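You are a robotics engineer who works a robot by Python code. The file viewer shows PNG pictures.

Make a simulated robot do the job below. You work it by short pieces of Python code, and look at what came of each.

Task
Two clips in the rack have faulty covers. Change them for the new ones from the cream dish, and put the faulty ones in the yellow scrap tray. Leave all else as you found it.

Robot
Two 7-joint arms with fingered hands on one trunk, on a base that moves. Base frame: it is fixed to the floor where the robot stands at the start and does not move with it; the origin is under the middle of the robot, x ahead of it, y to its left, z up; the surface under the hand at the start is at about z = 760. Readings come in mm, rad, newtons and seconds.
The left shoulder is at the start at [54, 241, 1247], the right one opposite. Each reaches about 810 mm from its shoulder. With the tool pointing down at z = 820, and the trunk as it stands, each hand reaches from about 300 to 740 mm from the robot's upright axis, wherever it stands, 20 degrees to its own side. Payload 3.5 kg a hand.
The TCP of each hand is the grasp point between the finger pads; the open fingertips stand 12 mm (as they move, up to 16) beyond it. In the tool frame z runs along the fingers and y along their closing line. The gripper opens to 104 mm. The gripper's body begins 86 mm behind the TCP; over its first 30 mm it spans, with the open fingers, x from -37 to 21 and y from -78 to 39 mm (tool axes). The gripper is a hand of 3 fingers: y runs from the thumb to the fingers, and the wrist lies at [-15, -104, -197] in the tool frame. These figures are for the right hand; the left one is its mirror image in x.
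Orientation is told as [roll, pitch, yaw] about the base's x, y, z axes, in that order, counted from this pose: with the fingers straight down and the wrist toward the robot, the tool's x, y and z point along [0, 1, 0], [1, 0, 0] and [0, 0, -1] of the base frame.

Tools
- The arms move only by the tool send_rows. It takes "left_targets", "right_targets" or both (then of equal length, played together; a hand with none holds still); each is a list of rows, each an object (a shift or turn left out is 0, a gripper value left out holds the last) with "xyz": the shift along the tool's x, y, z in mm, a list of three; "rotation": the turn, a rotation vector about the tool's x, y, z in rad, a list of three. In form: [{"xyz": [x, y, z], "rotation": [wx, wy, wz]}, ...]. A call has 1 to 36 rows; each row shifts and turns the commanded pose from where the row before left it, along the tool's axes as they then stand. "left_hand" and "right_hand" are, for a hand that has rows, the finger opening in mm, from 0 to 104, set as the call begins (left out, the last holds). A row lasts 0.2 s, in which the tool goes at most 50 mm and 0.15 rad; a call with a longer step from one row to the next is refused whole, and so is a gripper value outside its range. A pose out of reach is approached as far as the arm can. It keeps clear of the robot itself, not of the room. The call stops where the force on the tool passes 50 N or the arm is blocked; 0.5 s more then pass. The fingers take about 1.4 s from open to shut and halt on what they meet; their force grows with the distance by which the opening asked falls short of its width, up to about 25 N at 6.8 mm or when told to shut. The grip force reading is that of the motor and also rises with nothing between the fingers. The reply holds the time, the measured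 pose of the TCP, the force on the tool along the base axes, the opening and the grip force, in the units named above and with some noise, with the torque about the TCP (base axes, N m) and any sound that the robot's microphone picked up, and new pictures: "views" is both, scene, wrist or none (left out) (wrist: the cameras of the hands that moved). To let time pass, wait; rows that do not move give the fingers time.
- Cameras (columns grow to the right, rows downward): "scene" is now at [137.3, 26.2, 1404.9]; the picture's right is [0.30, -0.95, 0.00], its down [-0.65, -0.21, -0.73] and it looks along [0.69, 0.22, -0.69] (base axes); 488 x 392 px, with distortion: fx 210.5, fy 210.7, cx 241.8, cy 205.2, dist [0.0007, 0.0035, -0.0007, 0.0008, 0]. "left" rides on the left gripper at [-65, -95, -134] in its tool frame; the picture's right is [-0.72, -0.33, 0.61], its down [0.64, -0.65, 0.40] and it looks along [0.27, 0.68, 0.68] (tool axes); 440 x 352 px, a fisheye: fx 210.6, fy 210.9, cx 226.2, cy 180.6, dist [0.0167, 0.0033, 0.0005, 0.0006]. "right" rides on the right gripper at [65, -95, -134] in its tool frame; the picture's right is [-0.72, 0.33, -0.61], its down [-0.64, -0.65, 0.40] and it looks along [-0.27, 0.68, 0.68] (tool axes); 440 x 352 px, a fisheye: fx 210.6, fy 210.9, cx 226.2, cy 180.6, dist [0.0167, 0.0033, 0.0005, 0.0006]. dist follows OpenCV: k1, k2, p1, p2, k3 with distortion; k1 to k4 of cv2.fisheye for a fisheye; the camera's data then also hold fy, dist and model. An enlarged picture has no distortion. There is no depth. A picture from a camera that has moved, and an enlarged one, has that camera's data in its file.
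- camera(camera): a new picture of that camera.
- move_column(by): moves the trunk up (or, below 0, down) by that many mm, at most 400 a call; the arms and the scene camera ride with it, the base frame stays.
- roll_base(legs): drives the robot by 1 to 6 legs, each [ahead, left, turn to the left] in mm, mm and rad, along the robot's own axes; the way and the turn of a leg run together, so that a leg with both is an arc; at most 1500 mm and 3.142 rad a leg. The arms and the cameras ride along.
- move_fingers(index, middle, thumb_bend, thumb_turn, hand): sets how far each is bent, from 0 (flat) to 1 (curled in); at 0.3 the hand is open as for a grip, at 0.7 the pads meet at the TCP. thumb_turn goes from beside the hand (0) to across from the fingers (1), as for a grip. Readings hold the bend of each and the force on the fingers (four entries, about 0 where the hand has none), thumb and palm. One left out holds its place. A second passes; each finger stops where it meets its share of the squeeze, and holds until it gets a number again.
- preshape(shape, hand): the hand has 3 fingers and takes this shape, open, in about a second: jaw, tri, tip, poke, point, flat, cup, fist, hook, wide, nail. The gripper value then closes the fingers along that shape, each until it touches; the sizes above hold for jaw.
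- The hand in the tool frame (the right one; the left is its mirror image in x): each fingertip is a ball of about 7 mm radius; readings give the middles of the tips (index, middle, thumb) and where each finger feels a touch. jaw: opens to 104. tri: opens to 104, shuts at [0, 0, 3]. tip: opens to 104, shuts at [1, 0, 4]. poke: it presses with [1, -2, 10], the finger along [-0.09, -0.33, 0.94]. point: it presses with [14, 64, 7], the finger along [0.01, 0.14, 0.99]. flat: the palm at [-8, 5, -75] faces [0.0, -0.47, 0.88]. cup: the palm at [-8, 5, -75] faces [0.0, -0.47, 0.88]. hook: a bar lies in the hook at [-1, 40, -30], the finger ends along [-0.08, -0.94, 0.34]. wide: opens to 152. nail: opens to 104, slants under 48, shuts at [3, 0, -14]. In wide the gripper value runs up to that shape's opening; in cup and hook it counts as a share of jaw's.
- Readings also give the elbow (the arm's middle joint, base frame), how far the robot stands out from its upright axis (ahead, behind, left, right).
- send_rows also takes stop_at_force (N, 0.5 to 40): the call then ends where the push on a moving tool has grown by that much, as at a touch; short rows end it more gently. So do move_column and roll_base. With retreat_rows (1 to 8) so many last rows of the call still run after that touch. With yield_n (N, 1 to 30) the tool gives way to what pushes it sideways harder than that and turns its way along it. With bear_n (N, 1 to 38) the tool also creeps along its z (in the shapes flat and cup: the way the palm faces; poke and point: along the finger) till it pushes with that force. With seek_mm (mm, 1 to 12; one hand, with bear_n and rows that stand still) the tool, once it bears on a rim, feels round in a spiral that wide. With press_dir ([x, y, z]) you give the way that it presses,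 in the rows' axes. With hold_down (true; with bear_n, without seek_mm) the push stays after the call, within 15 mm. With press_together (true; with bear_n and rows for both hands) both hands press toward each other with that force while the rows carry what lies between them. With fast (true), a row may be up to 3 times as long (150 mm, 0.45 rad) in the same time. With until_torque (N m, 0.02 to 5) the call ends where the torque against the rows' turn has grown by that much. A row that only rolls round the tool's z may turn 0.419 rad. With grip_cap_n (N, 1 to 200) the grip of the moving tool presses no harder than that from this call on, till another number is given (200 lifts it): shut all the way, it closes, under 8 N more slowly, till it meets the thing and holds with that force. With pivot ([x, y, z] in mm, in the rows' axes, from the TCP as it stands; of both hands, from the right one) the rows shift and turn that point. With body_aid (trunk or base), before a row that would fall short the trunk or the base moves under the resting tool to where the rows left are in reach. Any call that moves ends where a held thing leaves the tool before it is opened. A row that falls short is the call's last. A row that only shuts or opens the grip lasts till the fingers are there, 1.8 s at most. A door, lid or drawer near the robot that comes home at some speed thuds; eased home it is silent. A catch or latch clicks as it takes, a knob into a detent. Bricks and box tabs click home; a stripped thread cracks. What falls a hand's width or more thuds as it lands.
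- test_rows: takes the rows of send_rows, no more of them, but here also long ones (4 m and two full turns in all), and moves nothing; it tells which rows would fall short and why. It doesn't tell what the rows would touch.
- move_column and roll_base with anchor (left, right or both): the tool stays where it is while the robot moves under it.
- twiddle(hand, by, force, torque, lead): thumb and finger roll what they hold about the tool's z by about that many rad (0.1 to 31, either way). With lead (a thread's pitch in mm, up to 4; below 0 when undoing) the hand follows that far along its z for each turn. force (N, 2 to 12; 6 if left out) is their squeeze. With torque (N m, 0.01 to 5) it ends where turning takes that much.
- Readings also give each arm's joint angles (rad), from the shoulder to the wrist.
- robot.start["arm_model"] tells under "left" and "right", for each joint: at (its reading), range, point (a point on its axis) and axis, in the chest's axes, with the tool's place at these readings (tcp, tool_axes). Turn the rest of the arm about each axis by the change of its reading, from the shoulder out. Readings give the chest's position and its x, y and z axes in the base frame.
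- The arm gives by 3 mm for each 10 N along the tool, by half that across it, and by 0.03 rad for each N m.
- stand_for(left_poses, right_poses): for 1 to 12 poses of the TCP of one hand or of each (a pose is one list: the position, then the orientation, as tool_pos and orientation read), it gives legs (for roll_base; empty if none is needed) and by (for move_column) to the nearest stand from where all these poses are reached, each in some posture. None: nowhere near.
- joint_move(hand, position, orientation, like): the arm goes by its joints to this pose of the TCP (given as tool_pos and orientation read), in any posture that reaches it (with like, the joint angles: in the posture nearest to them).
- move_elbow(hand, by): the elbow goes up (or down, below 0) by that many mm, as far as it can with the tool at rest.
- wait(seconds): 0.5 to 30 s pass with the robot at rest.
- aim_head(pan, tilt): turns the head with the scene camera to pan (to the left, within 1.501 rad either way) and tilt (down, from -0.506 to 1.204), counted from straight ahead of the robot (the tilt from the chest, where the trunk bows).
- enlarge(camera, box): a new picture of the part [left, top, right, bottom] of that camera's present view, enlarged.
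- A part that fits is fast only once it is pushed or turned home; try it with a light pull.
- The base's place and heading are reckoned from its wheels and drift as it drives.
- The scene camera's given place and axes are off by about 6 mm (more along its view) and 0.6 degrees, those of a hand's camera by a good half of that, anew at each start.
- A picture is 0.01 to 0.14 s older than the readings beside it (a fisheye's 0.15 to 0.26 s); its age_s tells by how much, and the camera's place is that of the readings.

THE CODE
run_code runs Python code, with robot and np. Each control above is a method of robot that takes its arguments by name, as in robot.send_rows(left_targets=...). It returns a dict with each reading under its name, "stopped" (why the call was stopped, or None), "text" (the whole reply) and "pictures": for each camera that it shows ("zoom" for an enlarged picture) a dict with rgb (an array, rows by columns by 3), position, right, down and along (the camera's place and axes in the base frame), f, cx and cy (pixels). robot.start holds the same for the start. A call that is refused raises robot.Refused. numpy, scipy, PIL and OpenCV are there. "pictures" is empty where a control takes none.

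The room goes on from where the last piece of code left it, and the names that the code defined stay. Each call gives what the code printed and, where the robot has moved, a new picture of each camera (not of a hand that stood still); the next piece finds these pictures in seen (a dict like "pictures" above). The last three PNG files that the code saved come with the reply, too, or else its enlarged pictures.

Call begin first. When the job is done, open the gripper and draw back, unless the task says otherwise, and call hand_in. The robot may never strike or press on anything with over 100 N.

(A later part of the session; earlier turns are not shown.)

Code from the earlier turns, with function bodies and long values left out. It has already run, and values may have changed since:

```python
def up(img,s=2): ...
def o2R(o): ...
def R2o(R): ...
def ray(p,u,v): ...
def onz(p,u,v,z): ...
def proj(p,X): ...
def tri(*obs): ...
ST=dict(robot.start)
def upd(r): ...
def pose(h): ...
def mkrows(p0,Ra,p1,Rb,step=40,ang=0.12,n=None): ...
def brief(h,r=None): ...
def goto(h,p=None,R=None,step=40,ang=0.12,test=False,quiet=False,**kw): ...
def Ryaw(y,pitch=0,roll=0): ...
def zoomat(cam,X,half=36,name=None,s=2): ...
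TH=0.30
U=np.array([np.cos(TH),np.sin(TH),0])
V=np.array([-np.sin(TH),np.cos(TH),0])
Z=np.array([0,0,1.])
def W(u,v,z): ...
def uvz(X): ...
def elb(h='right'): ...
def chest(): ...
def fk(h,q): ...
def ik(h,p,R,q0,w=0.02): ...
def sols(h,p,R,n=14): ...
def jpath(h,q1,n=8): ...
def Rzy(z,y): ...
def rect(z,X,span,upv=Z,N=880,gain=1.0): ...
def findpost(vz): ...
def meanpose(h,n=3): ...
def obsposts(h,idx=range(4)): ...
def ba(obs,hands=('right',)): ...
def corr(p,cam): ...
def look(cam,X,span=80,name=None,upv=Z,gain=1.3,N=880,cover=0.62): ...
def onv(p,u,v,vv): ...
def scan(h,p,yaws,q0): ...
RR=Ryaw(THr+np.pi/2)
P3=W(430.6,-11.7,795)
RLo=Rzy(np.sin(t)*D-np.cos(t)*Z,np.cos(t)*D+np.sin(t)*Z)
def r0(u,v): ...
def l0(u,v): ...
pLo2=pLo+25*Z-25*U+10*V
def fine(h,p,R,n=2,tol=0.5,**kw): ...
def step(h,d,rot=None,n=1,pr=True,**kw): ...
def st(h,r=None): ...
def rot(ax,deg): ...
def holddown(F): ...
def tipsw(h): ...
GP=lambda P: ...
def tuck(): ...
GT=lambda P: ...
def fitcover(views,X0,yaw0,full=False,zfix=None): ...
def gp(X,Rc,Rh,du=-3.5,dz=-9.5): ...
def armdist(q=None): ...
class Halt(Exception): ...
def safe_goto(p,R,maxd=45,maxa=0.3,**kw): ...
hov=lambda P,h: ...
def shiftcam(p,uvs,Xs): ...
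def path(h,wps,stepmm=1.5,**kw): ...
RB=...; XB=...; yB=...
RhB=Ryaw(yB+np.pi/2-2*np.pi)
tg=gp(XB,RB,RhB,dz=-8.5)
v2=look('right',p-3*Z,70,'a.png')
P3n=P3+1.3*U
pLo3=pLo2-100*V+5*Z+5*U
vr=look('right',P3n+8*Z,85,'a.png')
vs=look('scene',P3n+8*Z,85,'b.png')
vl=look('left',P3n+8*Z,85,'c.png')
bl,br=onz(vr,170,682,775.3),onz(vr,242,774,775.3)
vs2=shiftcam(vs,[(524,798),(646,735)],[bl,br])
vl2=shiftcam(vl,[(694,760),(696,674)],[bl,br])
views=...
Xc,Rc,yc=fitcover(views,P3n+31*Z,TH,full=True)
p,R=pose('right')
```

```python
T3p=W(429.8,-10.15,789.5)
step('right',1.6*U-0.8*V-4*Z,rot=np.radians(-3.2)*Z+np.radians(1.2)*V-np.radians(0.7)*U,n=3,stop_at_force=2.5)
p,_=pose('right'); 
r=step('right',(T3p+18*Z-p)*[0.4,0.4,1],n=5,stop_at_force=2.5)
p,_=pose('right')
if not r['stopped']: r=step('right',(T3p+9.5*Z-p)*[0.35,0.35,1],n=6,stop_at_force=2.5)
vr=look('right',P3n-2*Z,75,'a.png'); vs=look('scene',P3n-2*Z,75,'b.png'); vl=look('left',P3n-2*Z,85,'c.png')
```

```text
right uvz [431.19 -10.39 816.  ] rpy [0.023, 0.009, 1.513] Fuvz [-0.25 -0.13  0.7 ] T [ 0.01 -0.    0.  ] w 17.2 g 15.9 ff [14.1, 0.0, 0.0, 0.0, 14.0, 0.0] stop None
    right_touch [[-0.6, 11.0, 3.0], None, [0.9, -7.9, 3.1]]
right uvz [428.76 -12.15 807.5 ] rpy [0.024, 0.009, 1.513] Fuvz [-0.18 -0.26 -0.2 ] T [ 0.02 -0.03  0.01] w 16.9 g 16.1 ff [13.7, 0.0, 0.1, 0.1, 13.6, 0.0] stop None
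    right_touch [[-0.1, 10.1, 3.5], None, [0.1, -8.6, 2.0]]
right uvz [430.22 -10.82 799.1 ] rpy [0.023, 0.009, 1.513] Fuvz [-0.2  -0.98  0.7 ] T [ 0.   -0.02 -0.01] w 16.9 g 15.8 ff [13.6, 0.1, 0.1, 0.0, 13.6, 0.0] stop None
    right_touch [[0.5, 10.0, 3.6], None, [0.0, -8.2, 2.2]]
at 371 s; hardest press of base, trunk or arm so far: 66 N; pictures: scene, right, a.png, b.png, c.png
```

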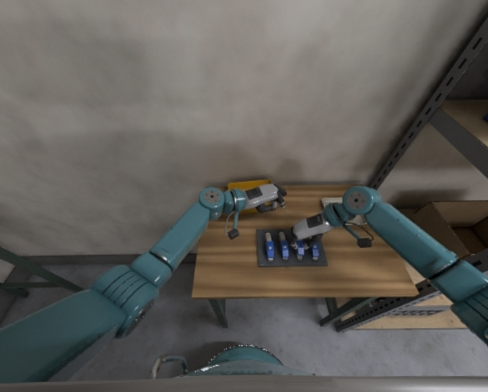

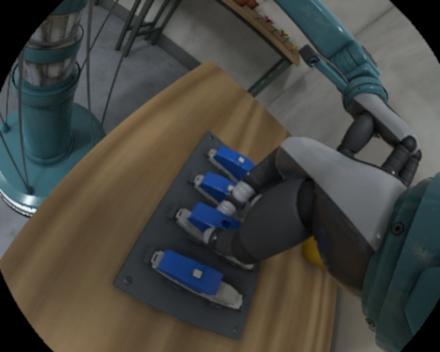

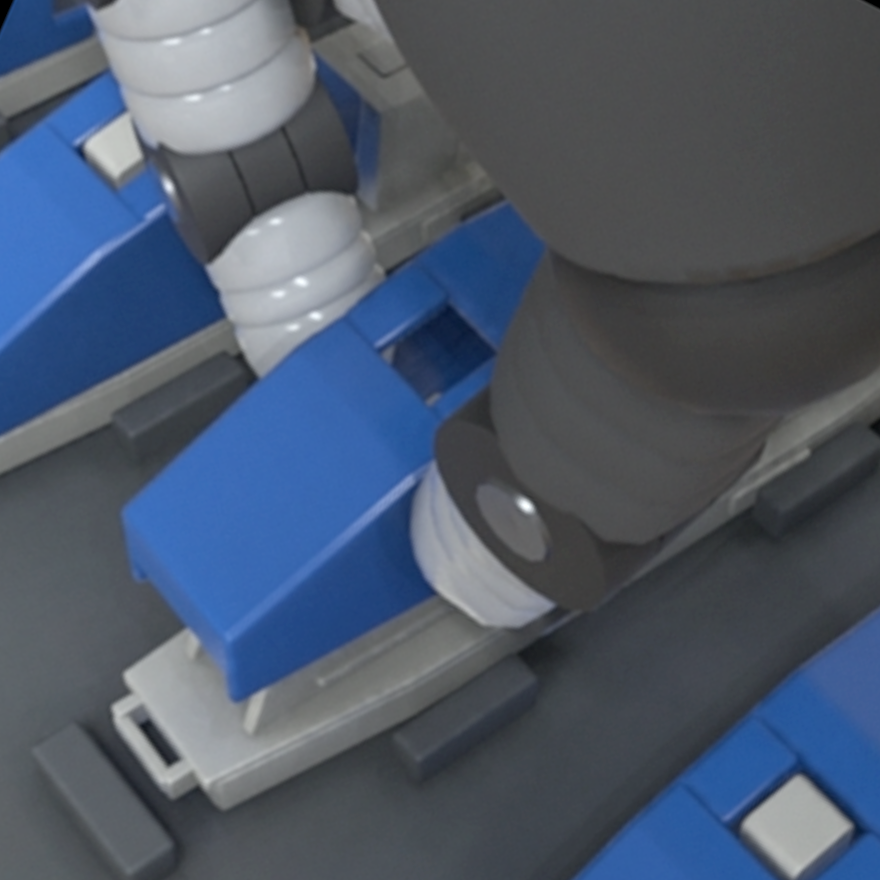

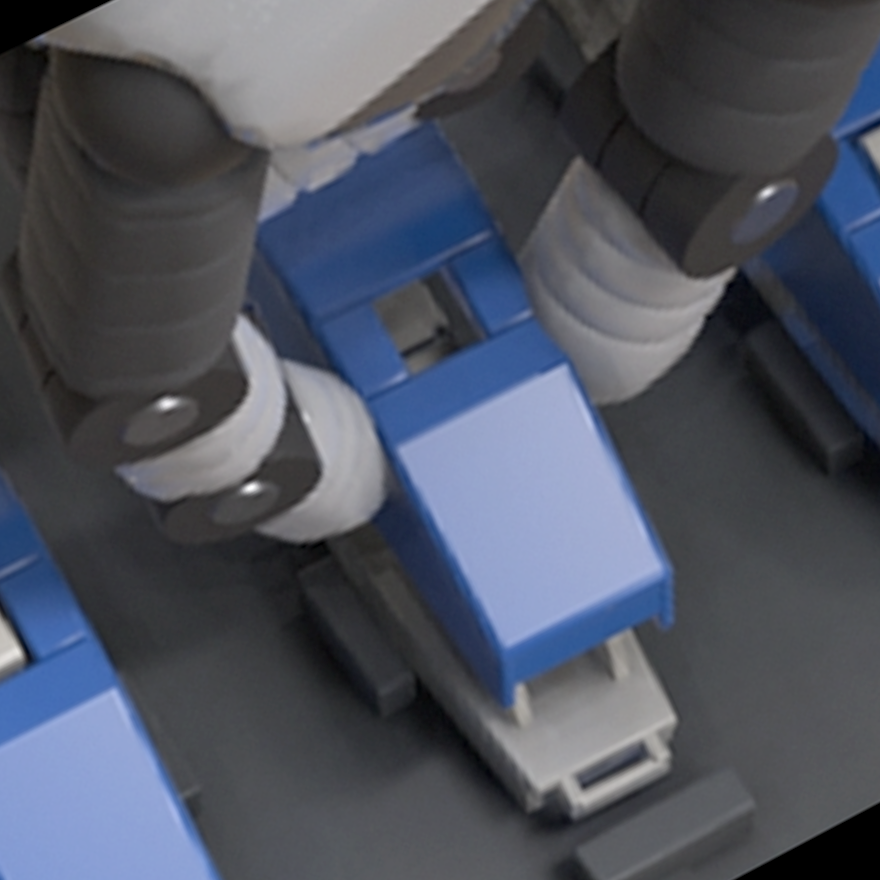

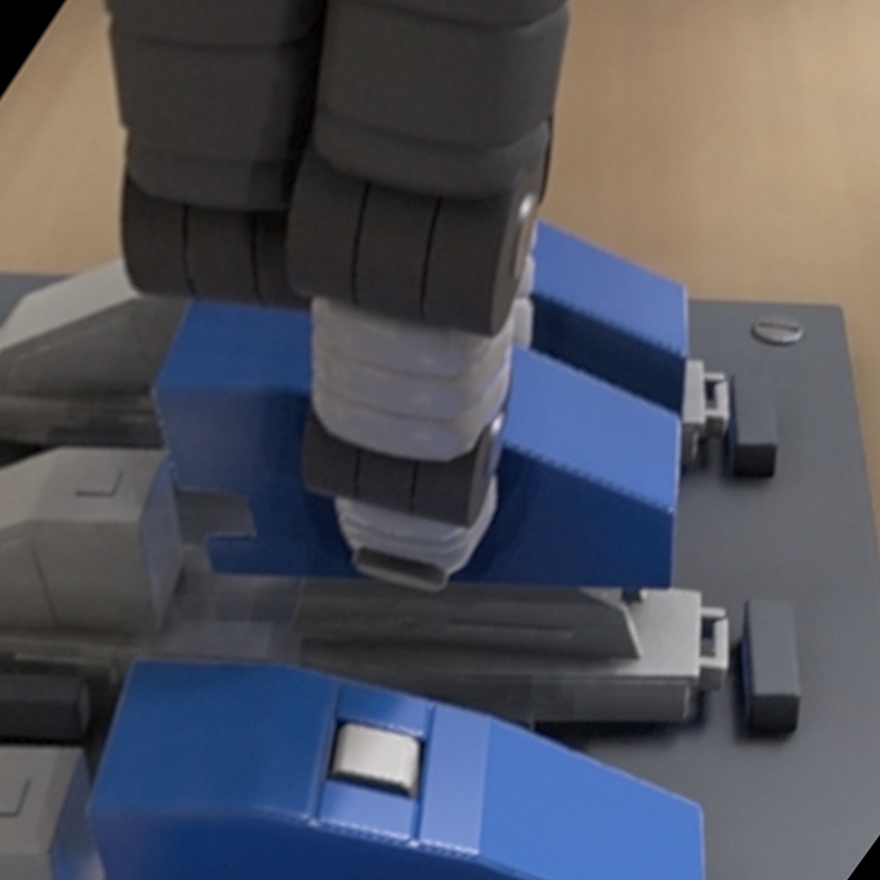

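```python
r=step('right',-7.5*Z-0.2*U+0.1*V,n=10,stop_at_force=3)
vr=look('right',P3n-4*Z,75,'a.png'); vs=look('scene',P3n-4*Z,75,'b.png'); vl=look('left',P3n-4*Z,85,'c.png')
```

```text
right uvz [429.37 -11.19 792.6 ] rpy [0.023, 0.009, 1.513] Fuvz [-0.53 -0.36  1.2 ] T [ 0.01 -0.   -0.02] w 17.0 g 16.1 ff [13.8, 0.0, 0.1, 0.1, 13.9, 0.1] stop stopped in row 10 (right hand): the force on the tool changed by as much as was asked; the commanded pose now lies on the row's line, as far along as the tool got
    right_touch [[-0.5, 9.6, 3.8], None, [0.5, -8.1, 2.2]]
at 374 s; hardest press of base, trunk or arm so far: 66 N; pictures: scene, right, a.png, b.png, c.png
```

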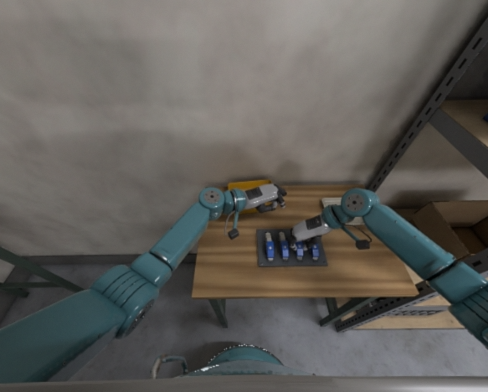

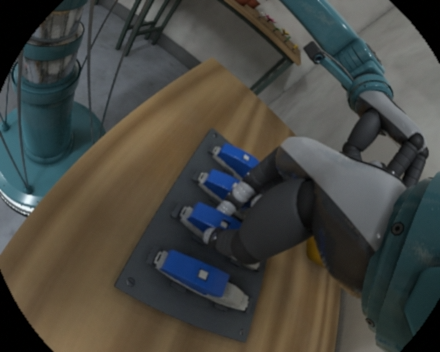

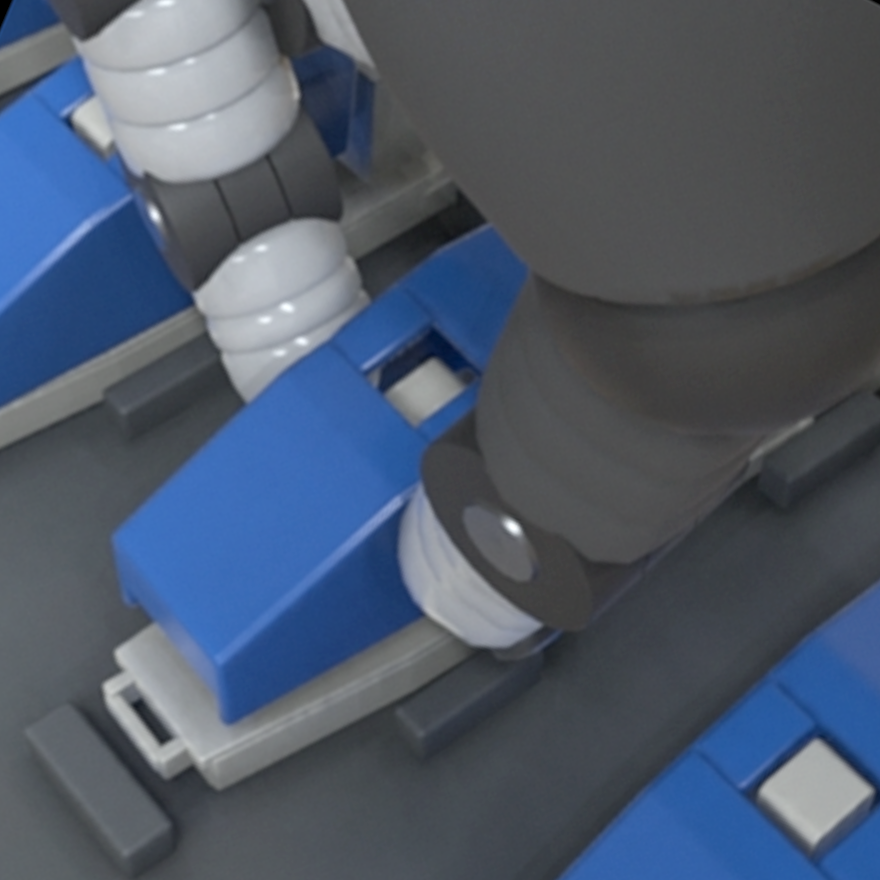

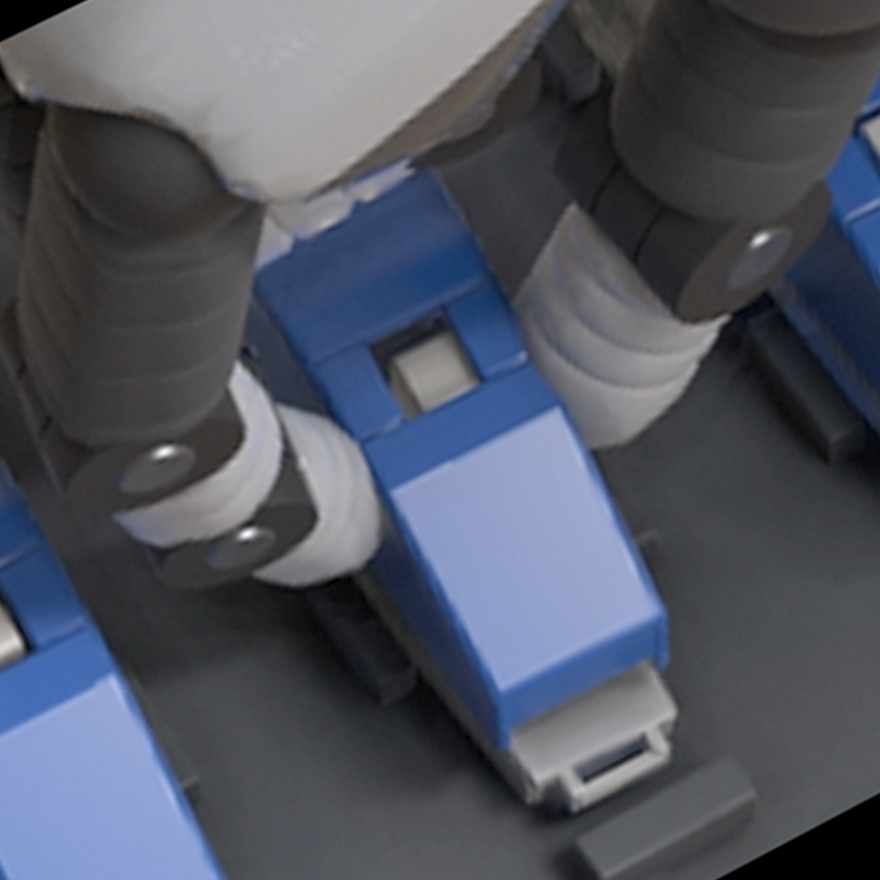

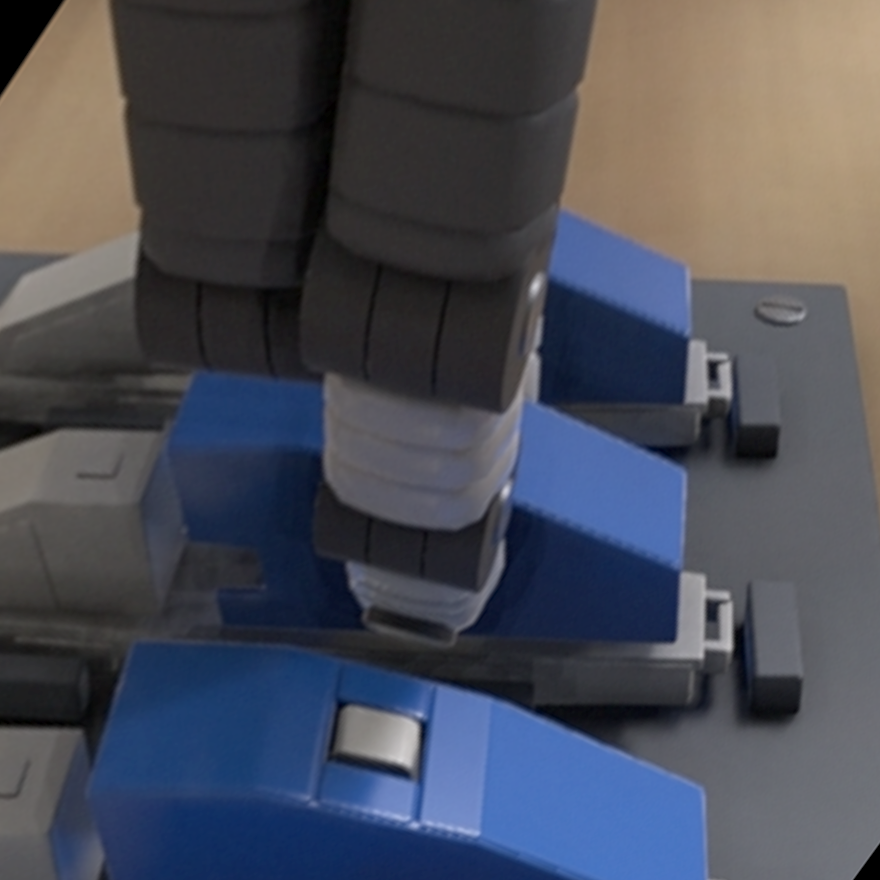

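```python
_,R=pose('right')
r=upd(robot.send_rows(right_targets=[dict(xyz=[float(v) for v in R.T@(-0.3*V)])]+[{}]*10,bear_n=15,grip_cap_n=24,press_dir=[float(v) for v in R.T@(-Z)])); st('right',r)
vr=look('right',P3n-4*Z,75,'a.png'); vs=look('scene',P3n-4*Z,75,'b.png'); vl=look('left',P3n-4*Z,85,'c.png')
```

```text
right uvz [430.33 -10.12 790.7 ] rpy [0.02, 0.004, 1.51] Fuvz [-1.44 -0.92 14.8 ] T [-0.04 -0.02  0.05] w 15.8 g 24.0 ff [22.5, 0.1, 0.1, 0.1, 24.0, 0.2] stop None
    right_touch [[1.2, 10.3, 3.1], None, [1.1, -8.6, 1.6]]
at 377 s; hardest press of base, trunk or arm so far: 66 N; pictures: scene, a.png, b.png, c.png
```

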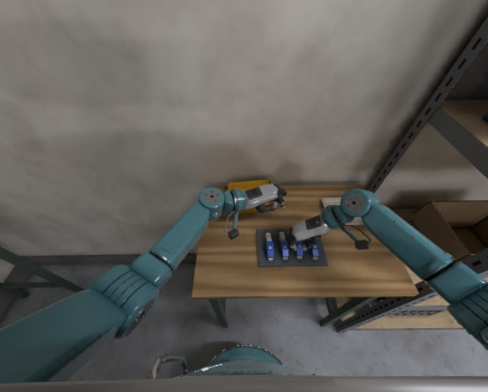

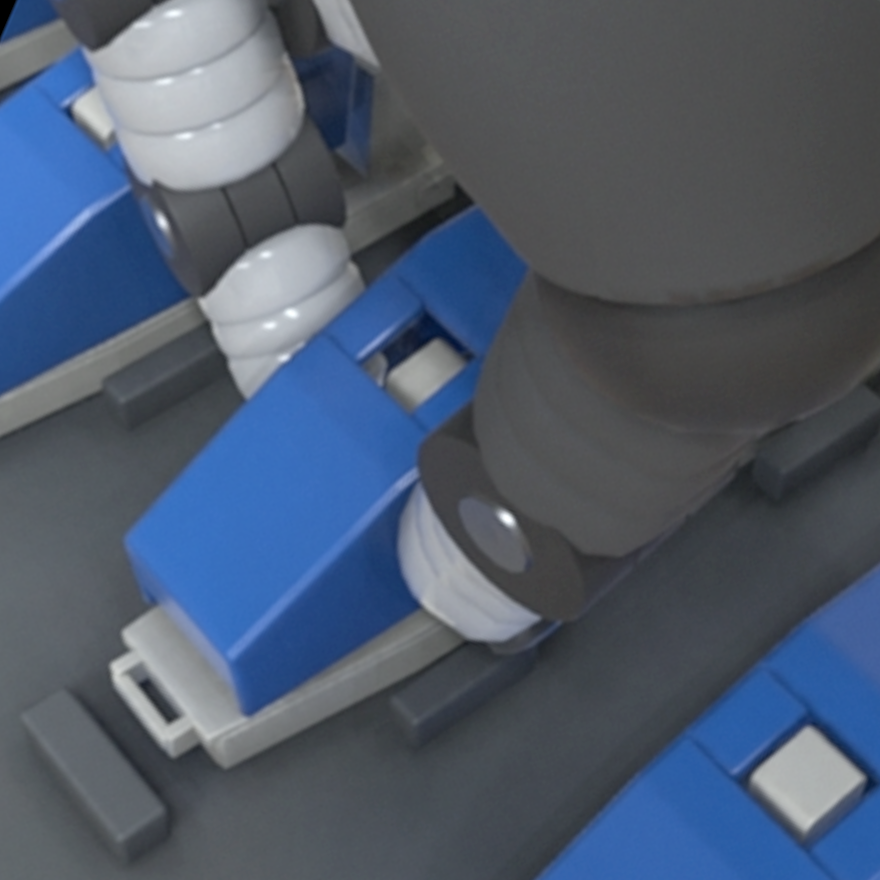

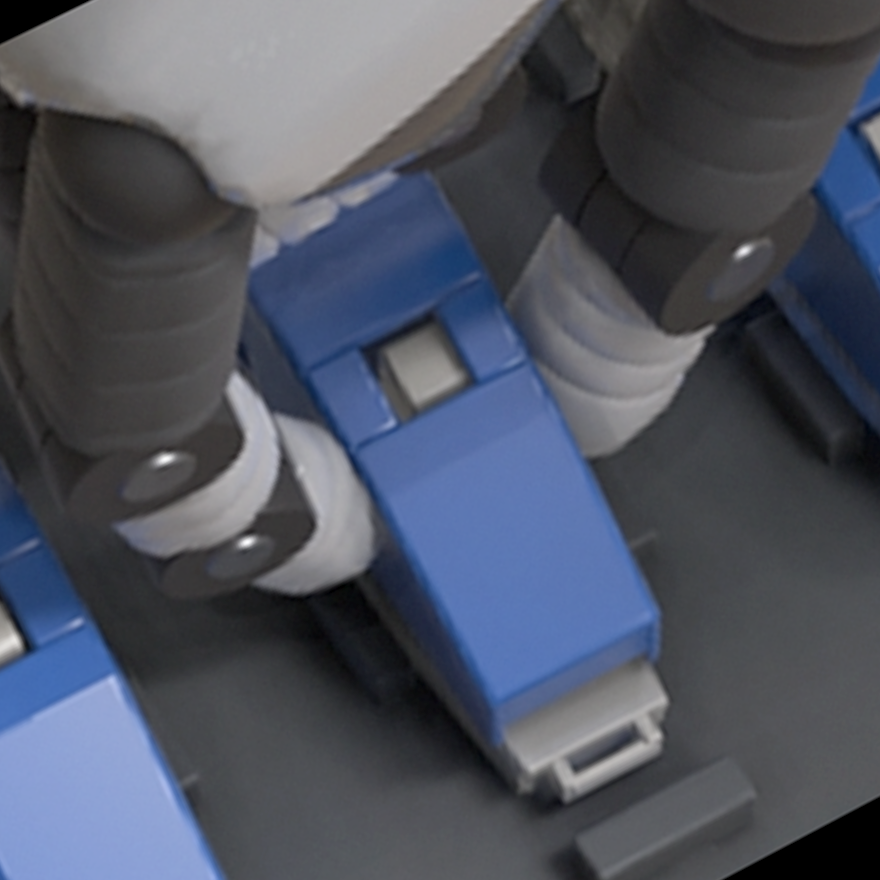

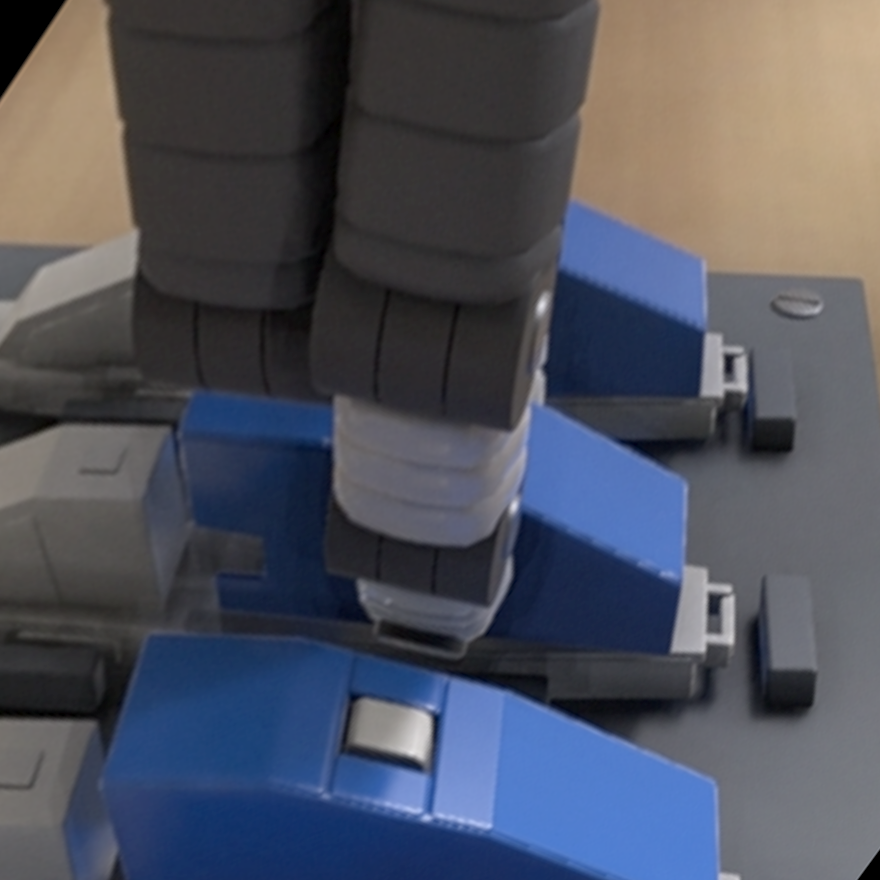

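```python
step('right',5*Z,n=4,grip_cap_n=18)
step('right',4*Z,n=4)
F=ST['right_wrist_force'][2]
vr=look('right',P3n-4*Z,75,'a.png'); vs=look('scene',P3n-4*Z,75,'b.png'); vl=look('left',P3n-4*Z,85,'c.png')
```

```text
right uvz [430.14 -10.38 790.7 ] rpy [0.021, 0.006, 1.505] Fuvz [ 2.29 -0.71  3.3 ] T [ 0.    0.   -0.17] w 19.7 g 18.7 ff [17.2, 0.0, 0.1, 0.1, 18.1, 0.1] stop None
    right_touch [[10.1, 8.7, 3.5], None, [4.2, -8.5, 2.4]]
right uvz [429.02 -10.97 793.1 ] rpy [0.024, 0.009, 1.511] Fuvz [ 0.29 -0.4   0.3 ] T [-0.    0.03 -0.01] w 16.9 g 18.3 ff [17.8, 0.0, 0.0, 0.0, 17.7, 0.0] stop None
    right_touch [[6.6, 9.3, 4.3], None, [4.5, -8.6, 3.0]]
at 380 s; hardest press of base, trunk or arm so far: 66 N; pictures: scene, a.png, b.png, c.png
```

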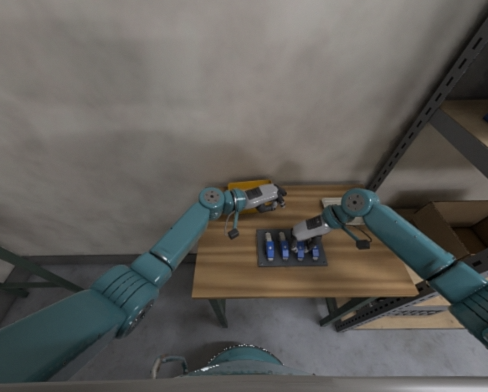

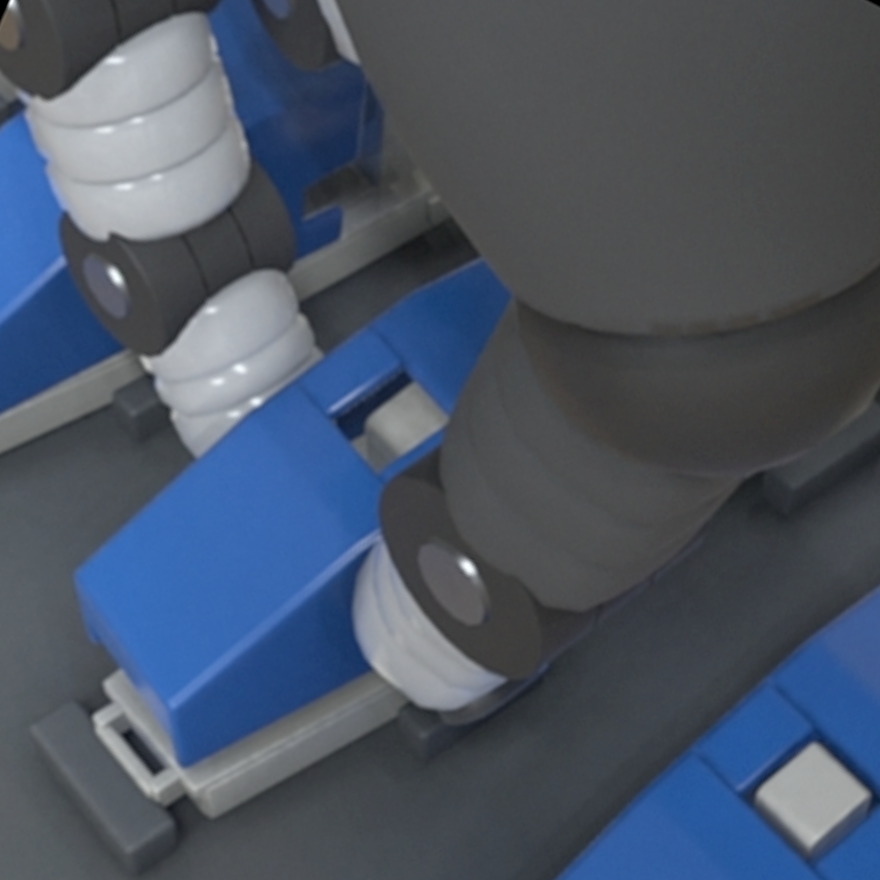

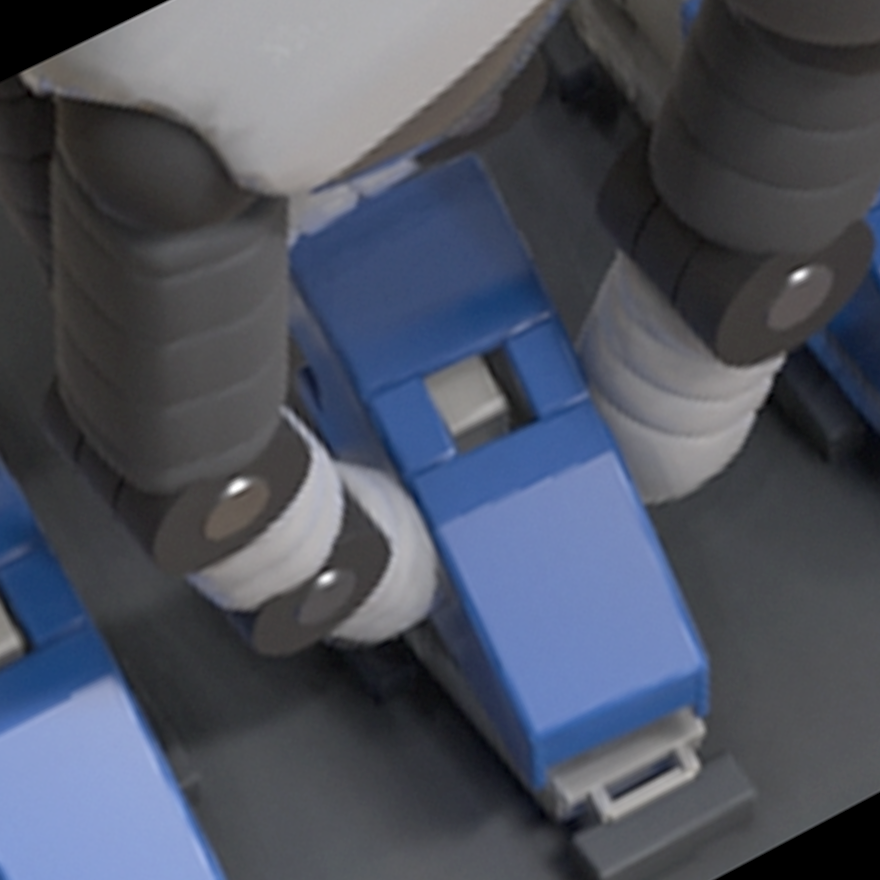

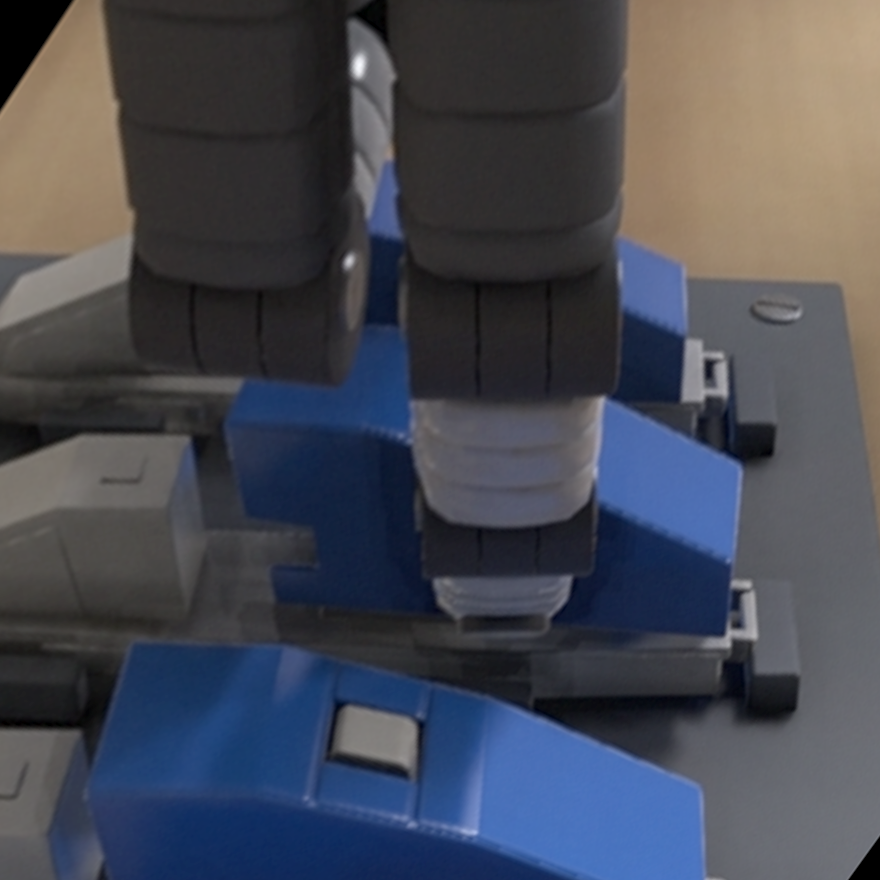

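```python
print(ST['right_fingertips'],ST['right_bend'])
bl,br=onz(vr,104,683,775.3),onz(vr,200,787,775.3); print('base rear corners',uvz(bl),uvz(br),'mid',uvz((bl+br)/2))
vs2=shiftcam(vs,[(562,797),(703,730)],[bl,br]); vl2=shiftcam(vl,[(723,652),(730,578)],[bl,br])
views=[(vr,dict(RL=(74,574),RR=(172,705),RRb=(184,767),H=(383,423),bRL=(297,384),bFL=(371,325))),
       (vs2,dict(RL=(535,736),RR=(708,664),RLb=(540,789),RRb=(709,712),H=(480,402),bFL=(368,400),bFR=(555,316),bRL=(413,482),bRR=(592,396))),
       (vl2,dict(FL=(226,425),FLb=(275,602),RLb=(728,636),RL=(735,560),RR=(742,463),NL=(245,517)))]
Xc,Rc,yc=fitcover(views,P3n+3*Z,TH,full=True)
print('post via scene',uvz(onz(vs2,463,384,795)))
print('body side edge',uvz(onz(vr,340,701,775.3)),uvz(onz(vr,800,427,775.3)))
step('right',1.5*Z,n=2)
vr=look('right',P3n+15*U-4*Z,110,'a.png'); vl=look('left',P3n+15*U-4*Z,110,'c.png')
```

```text
[[7.9, 13.4, 3.8], [-9.2, -1.6, -57.3], [4.9, -14.3, 3.0]] [0.66, 1.0, 0.65, 0.99]
base rear corners [400.22  -4.74 775.3 ] [400.84 -18.42 775.3 ] mid [400.53 -11.58 775.3 ]
cover at [426.43 -12.32 799.43] yaw rel deg -5.0 ('roll,pitch deg', array([-1.05, -0.58])) rms 0.60
post via scene [430.19 -12.64 795.  ]
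body side edge [415.06 -19.   775.3 ] [467.71 -21.91 775.3 ]
right uvz [429.24 -10.94 793.9 ] rpy [0.024, 0.007, 1.511] Fuvz [ 0.29 -0.4  -0.5 ] T [-0.01 -0.01 -0.02] w 17.7 g 17.9 ff [17.7, 0.1, 0.1, 0.0, 17.6, 0.0] stop None
    right_touch [[7.6, 8.9, 4.3], None, [6.5, -8.7, 2.9]]
at 381 s; hardest press of base, trunk or arm so far: 66 N; pictures: scene, a.png, c.png
```

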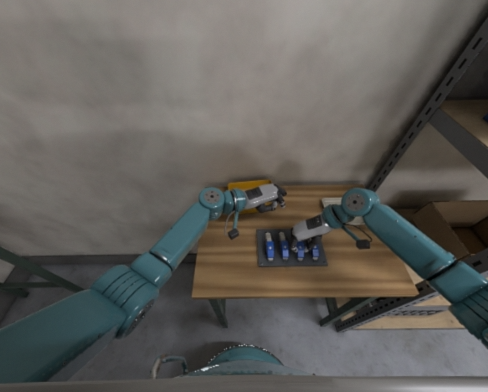

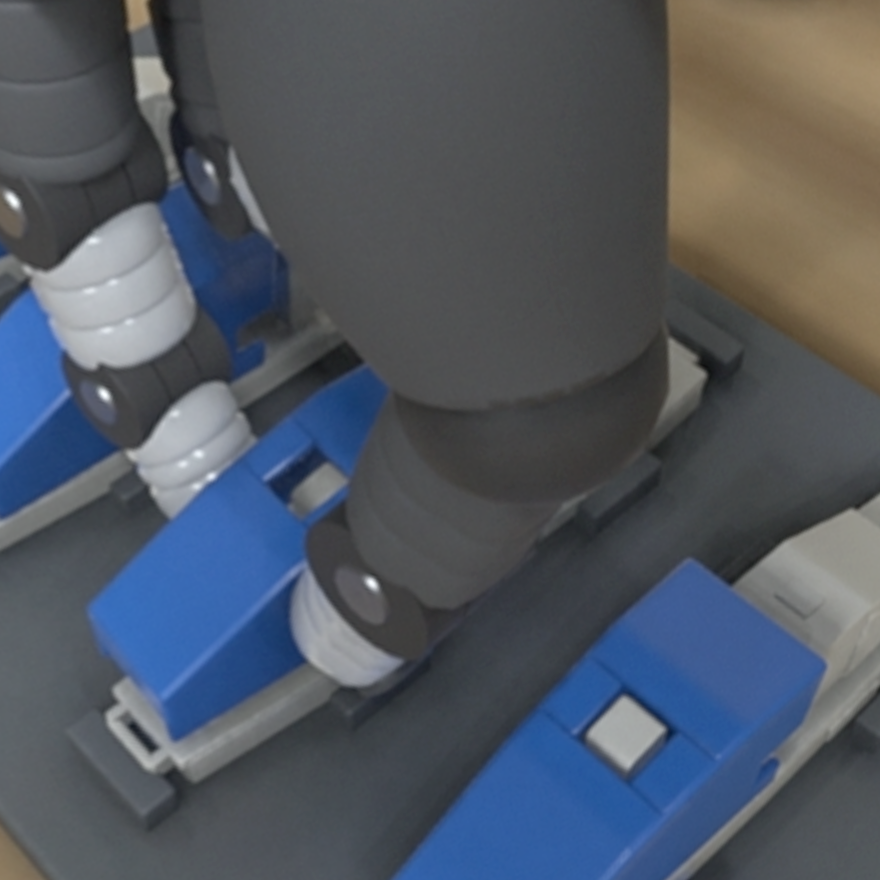

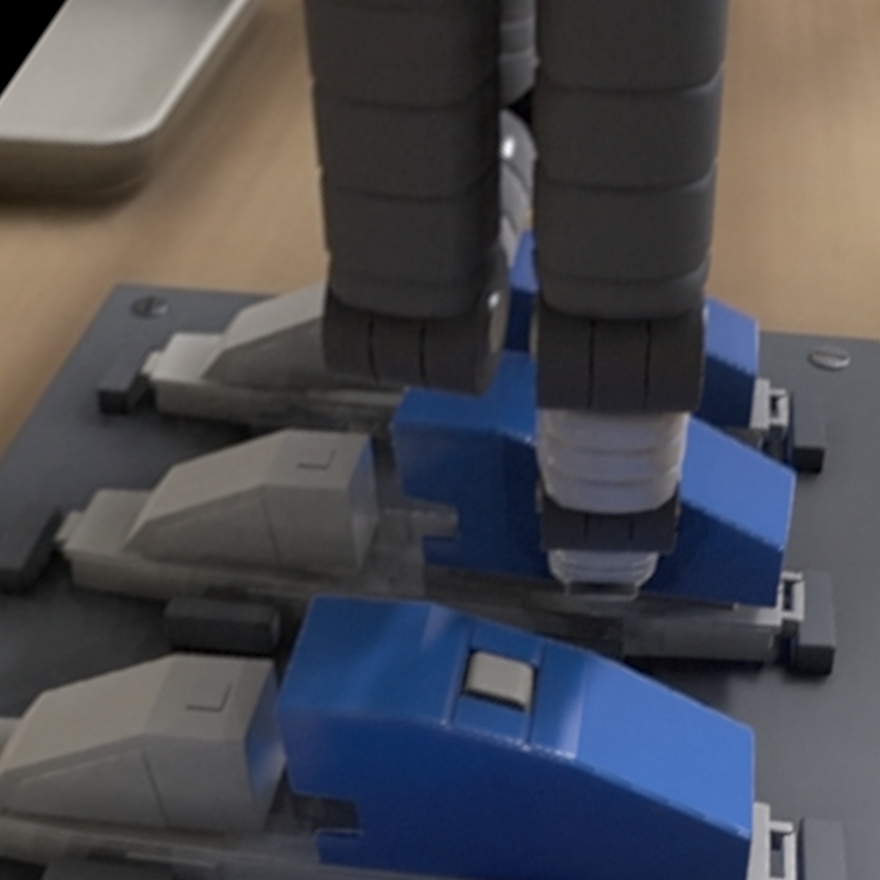

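```python
r=upd(robot.wait(seconds=1)); st('right',r); print(ST['right_fingertips'],ST['right_bend'])
step('right',1.5*Z+3.8*U+0.2*V,rot=np.radians(3.5)*Z,n=5,stop_at_force=3); print(ST['right_fingertips'])
vr=look('right',P3n-4*Z,75,'a.png'); vs=look('scene',P3n-4*Z,75,'b.png'); vl=look('left',P3n-4*Z,85,'c.png')
```

```text
right uvz [429.21 -11.03 793.8 ] rpy [0.024, 0.009, 1.511] Fuvz [0.44 0.07 0.7 ] T [-0.01 -0.01  0.02] w 17.7 g 18.1 ff [17.7, 0.0, 0.1, 0.0, 17.5, 0.0] stop None
    right_touch [[8.2, 9.1, 4.2], None, [6.6, -9.5, 3.0]]
[[7.9, 13.4, 3.8], [-9.2, -1.6, -57.3], [6.9, -14.0, 2.8]] [0.66, 1.0, 0.65, 0.98]
right uvz [433.06  -9.4  794.6 ] rpy [0.027, 0.016, 1.578] Fuvz [-0.94 -0.34  0.  ] T [-0.02 -0.02  0.08] w 14.9 g 17.8 ff [15.8, 0.0, 0.0, 0.1, 15.5, 0.0] stop None
    right_touch [[2.5, 10.5, 3.6], None, [4.7, -7.6, 2.4]]
[[2.2, 14.0, 3.9], [-9.2, -1.6, -57.3], [6.6, -13.4, 3.2]]
at 383 s; hardest press of base, trunk or arm so far: 66 N; pictures: scene, right, a.png, b.png, c.png
```

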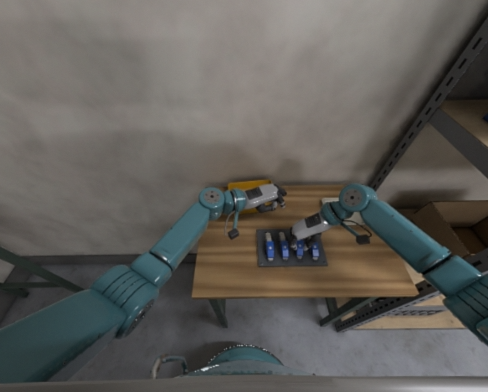

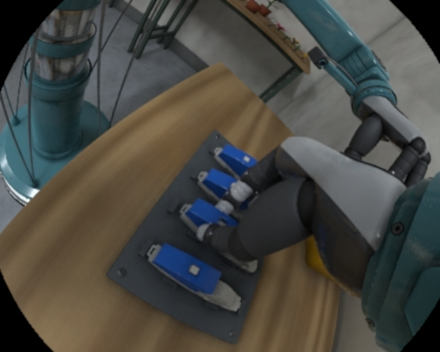

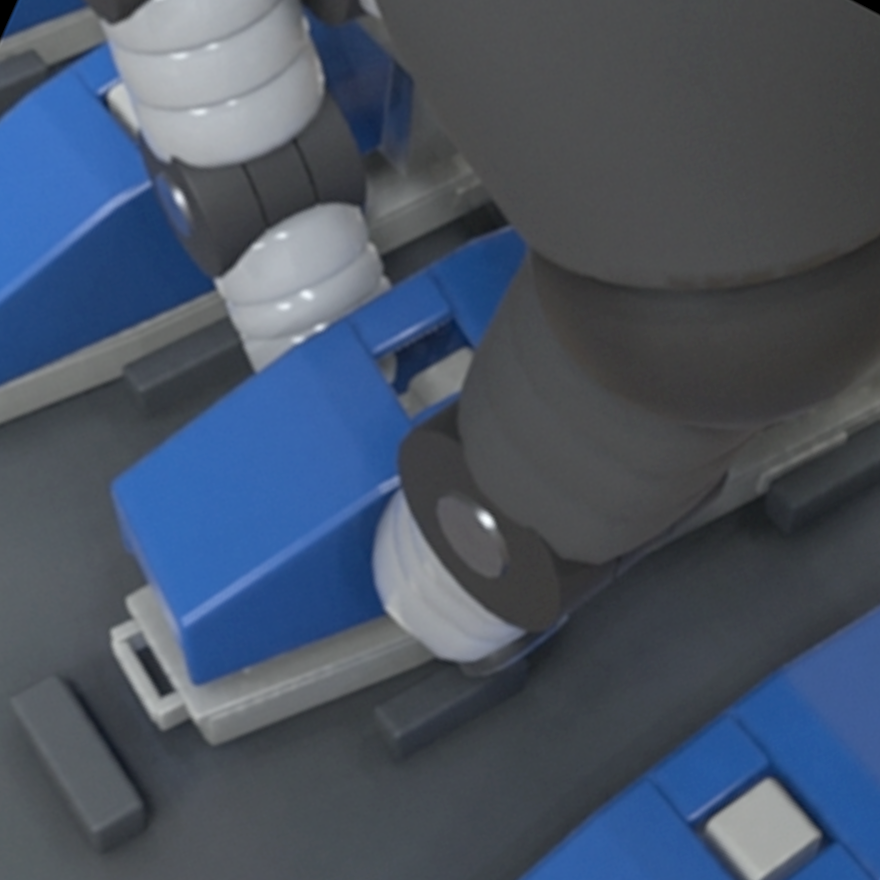

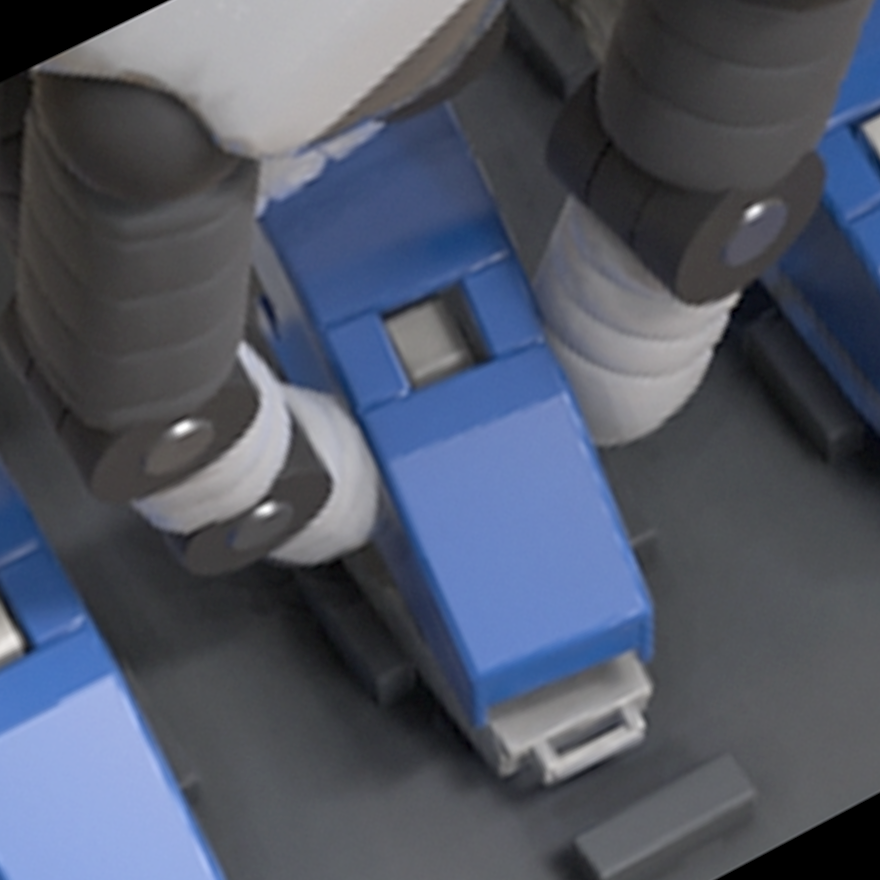

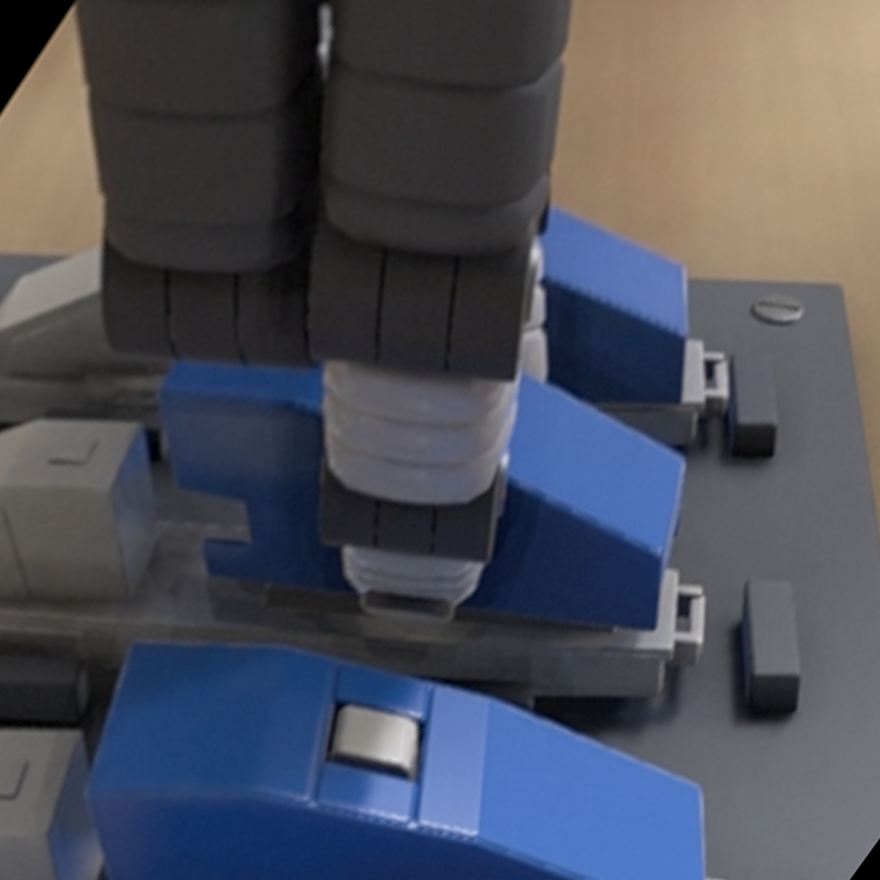

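```python
bl,br=onz(vr,126,598,776),onz(vr,198,714,776); print('base rear corners',uvz(bl),uvz(br),'mid',uvz((bl+br)/2))
vr=look('right',P3n+20*U-10*Z,120,'a.png'); vl=look('left',P3n+20*U-10*Z,120,'c.png')
```

```text
base rear corners [405.3   -1.25 776.  ] [404.64 -15.14 776.  ] mid [404.97  -8.19 776.  ]
at 383 s; hardest press of base, trunk or arm so far: 66 N; pictures: a.png, c.png
```

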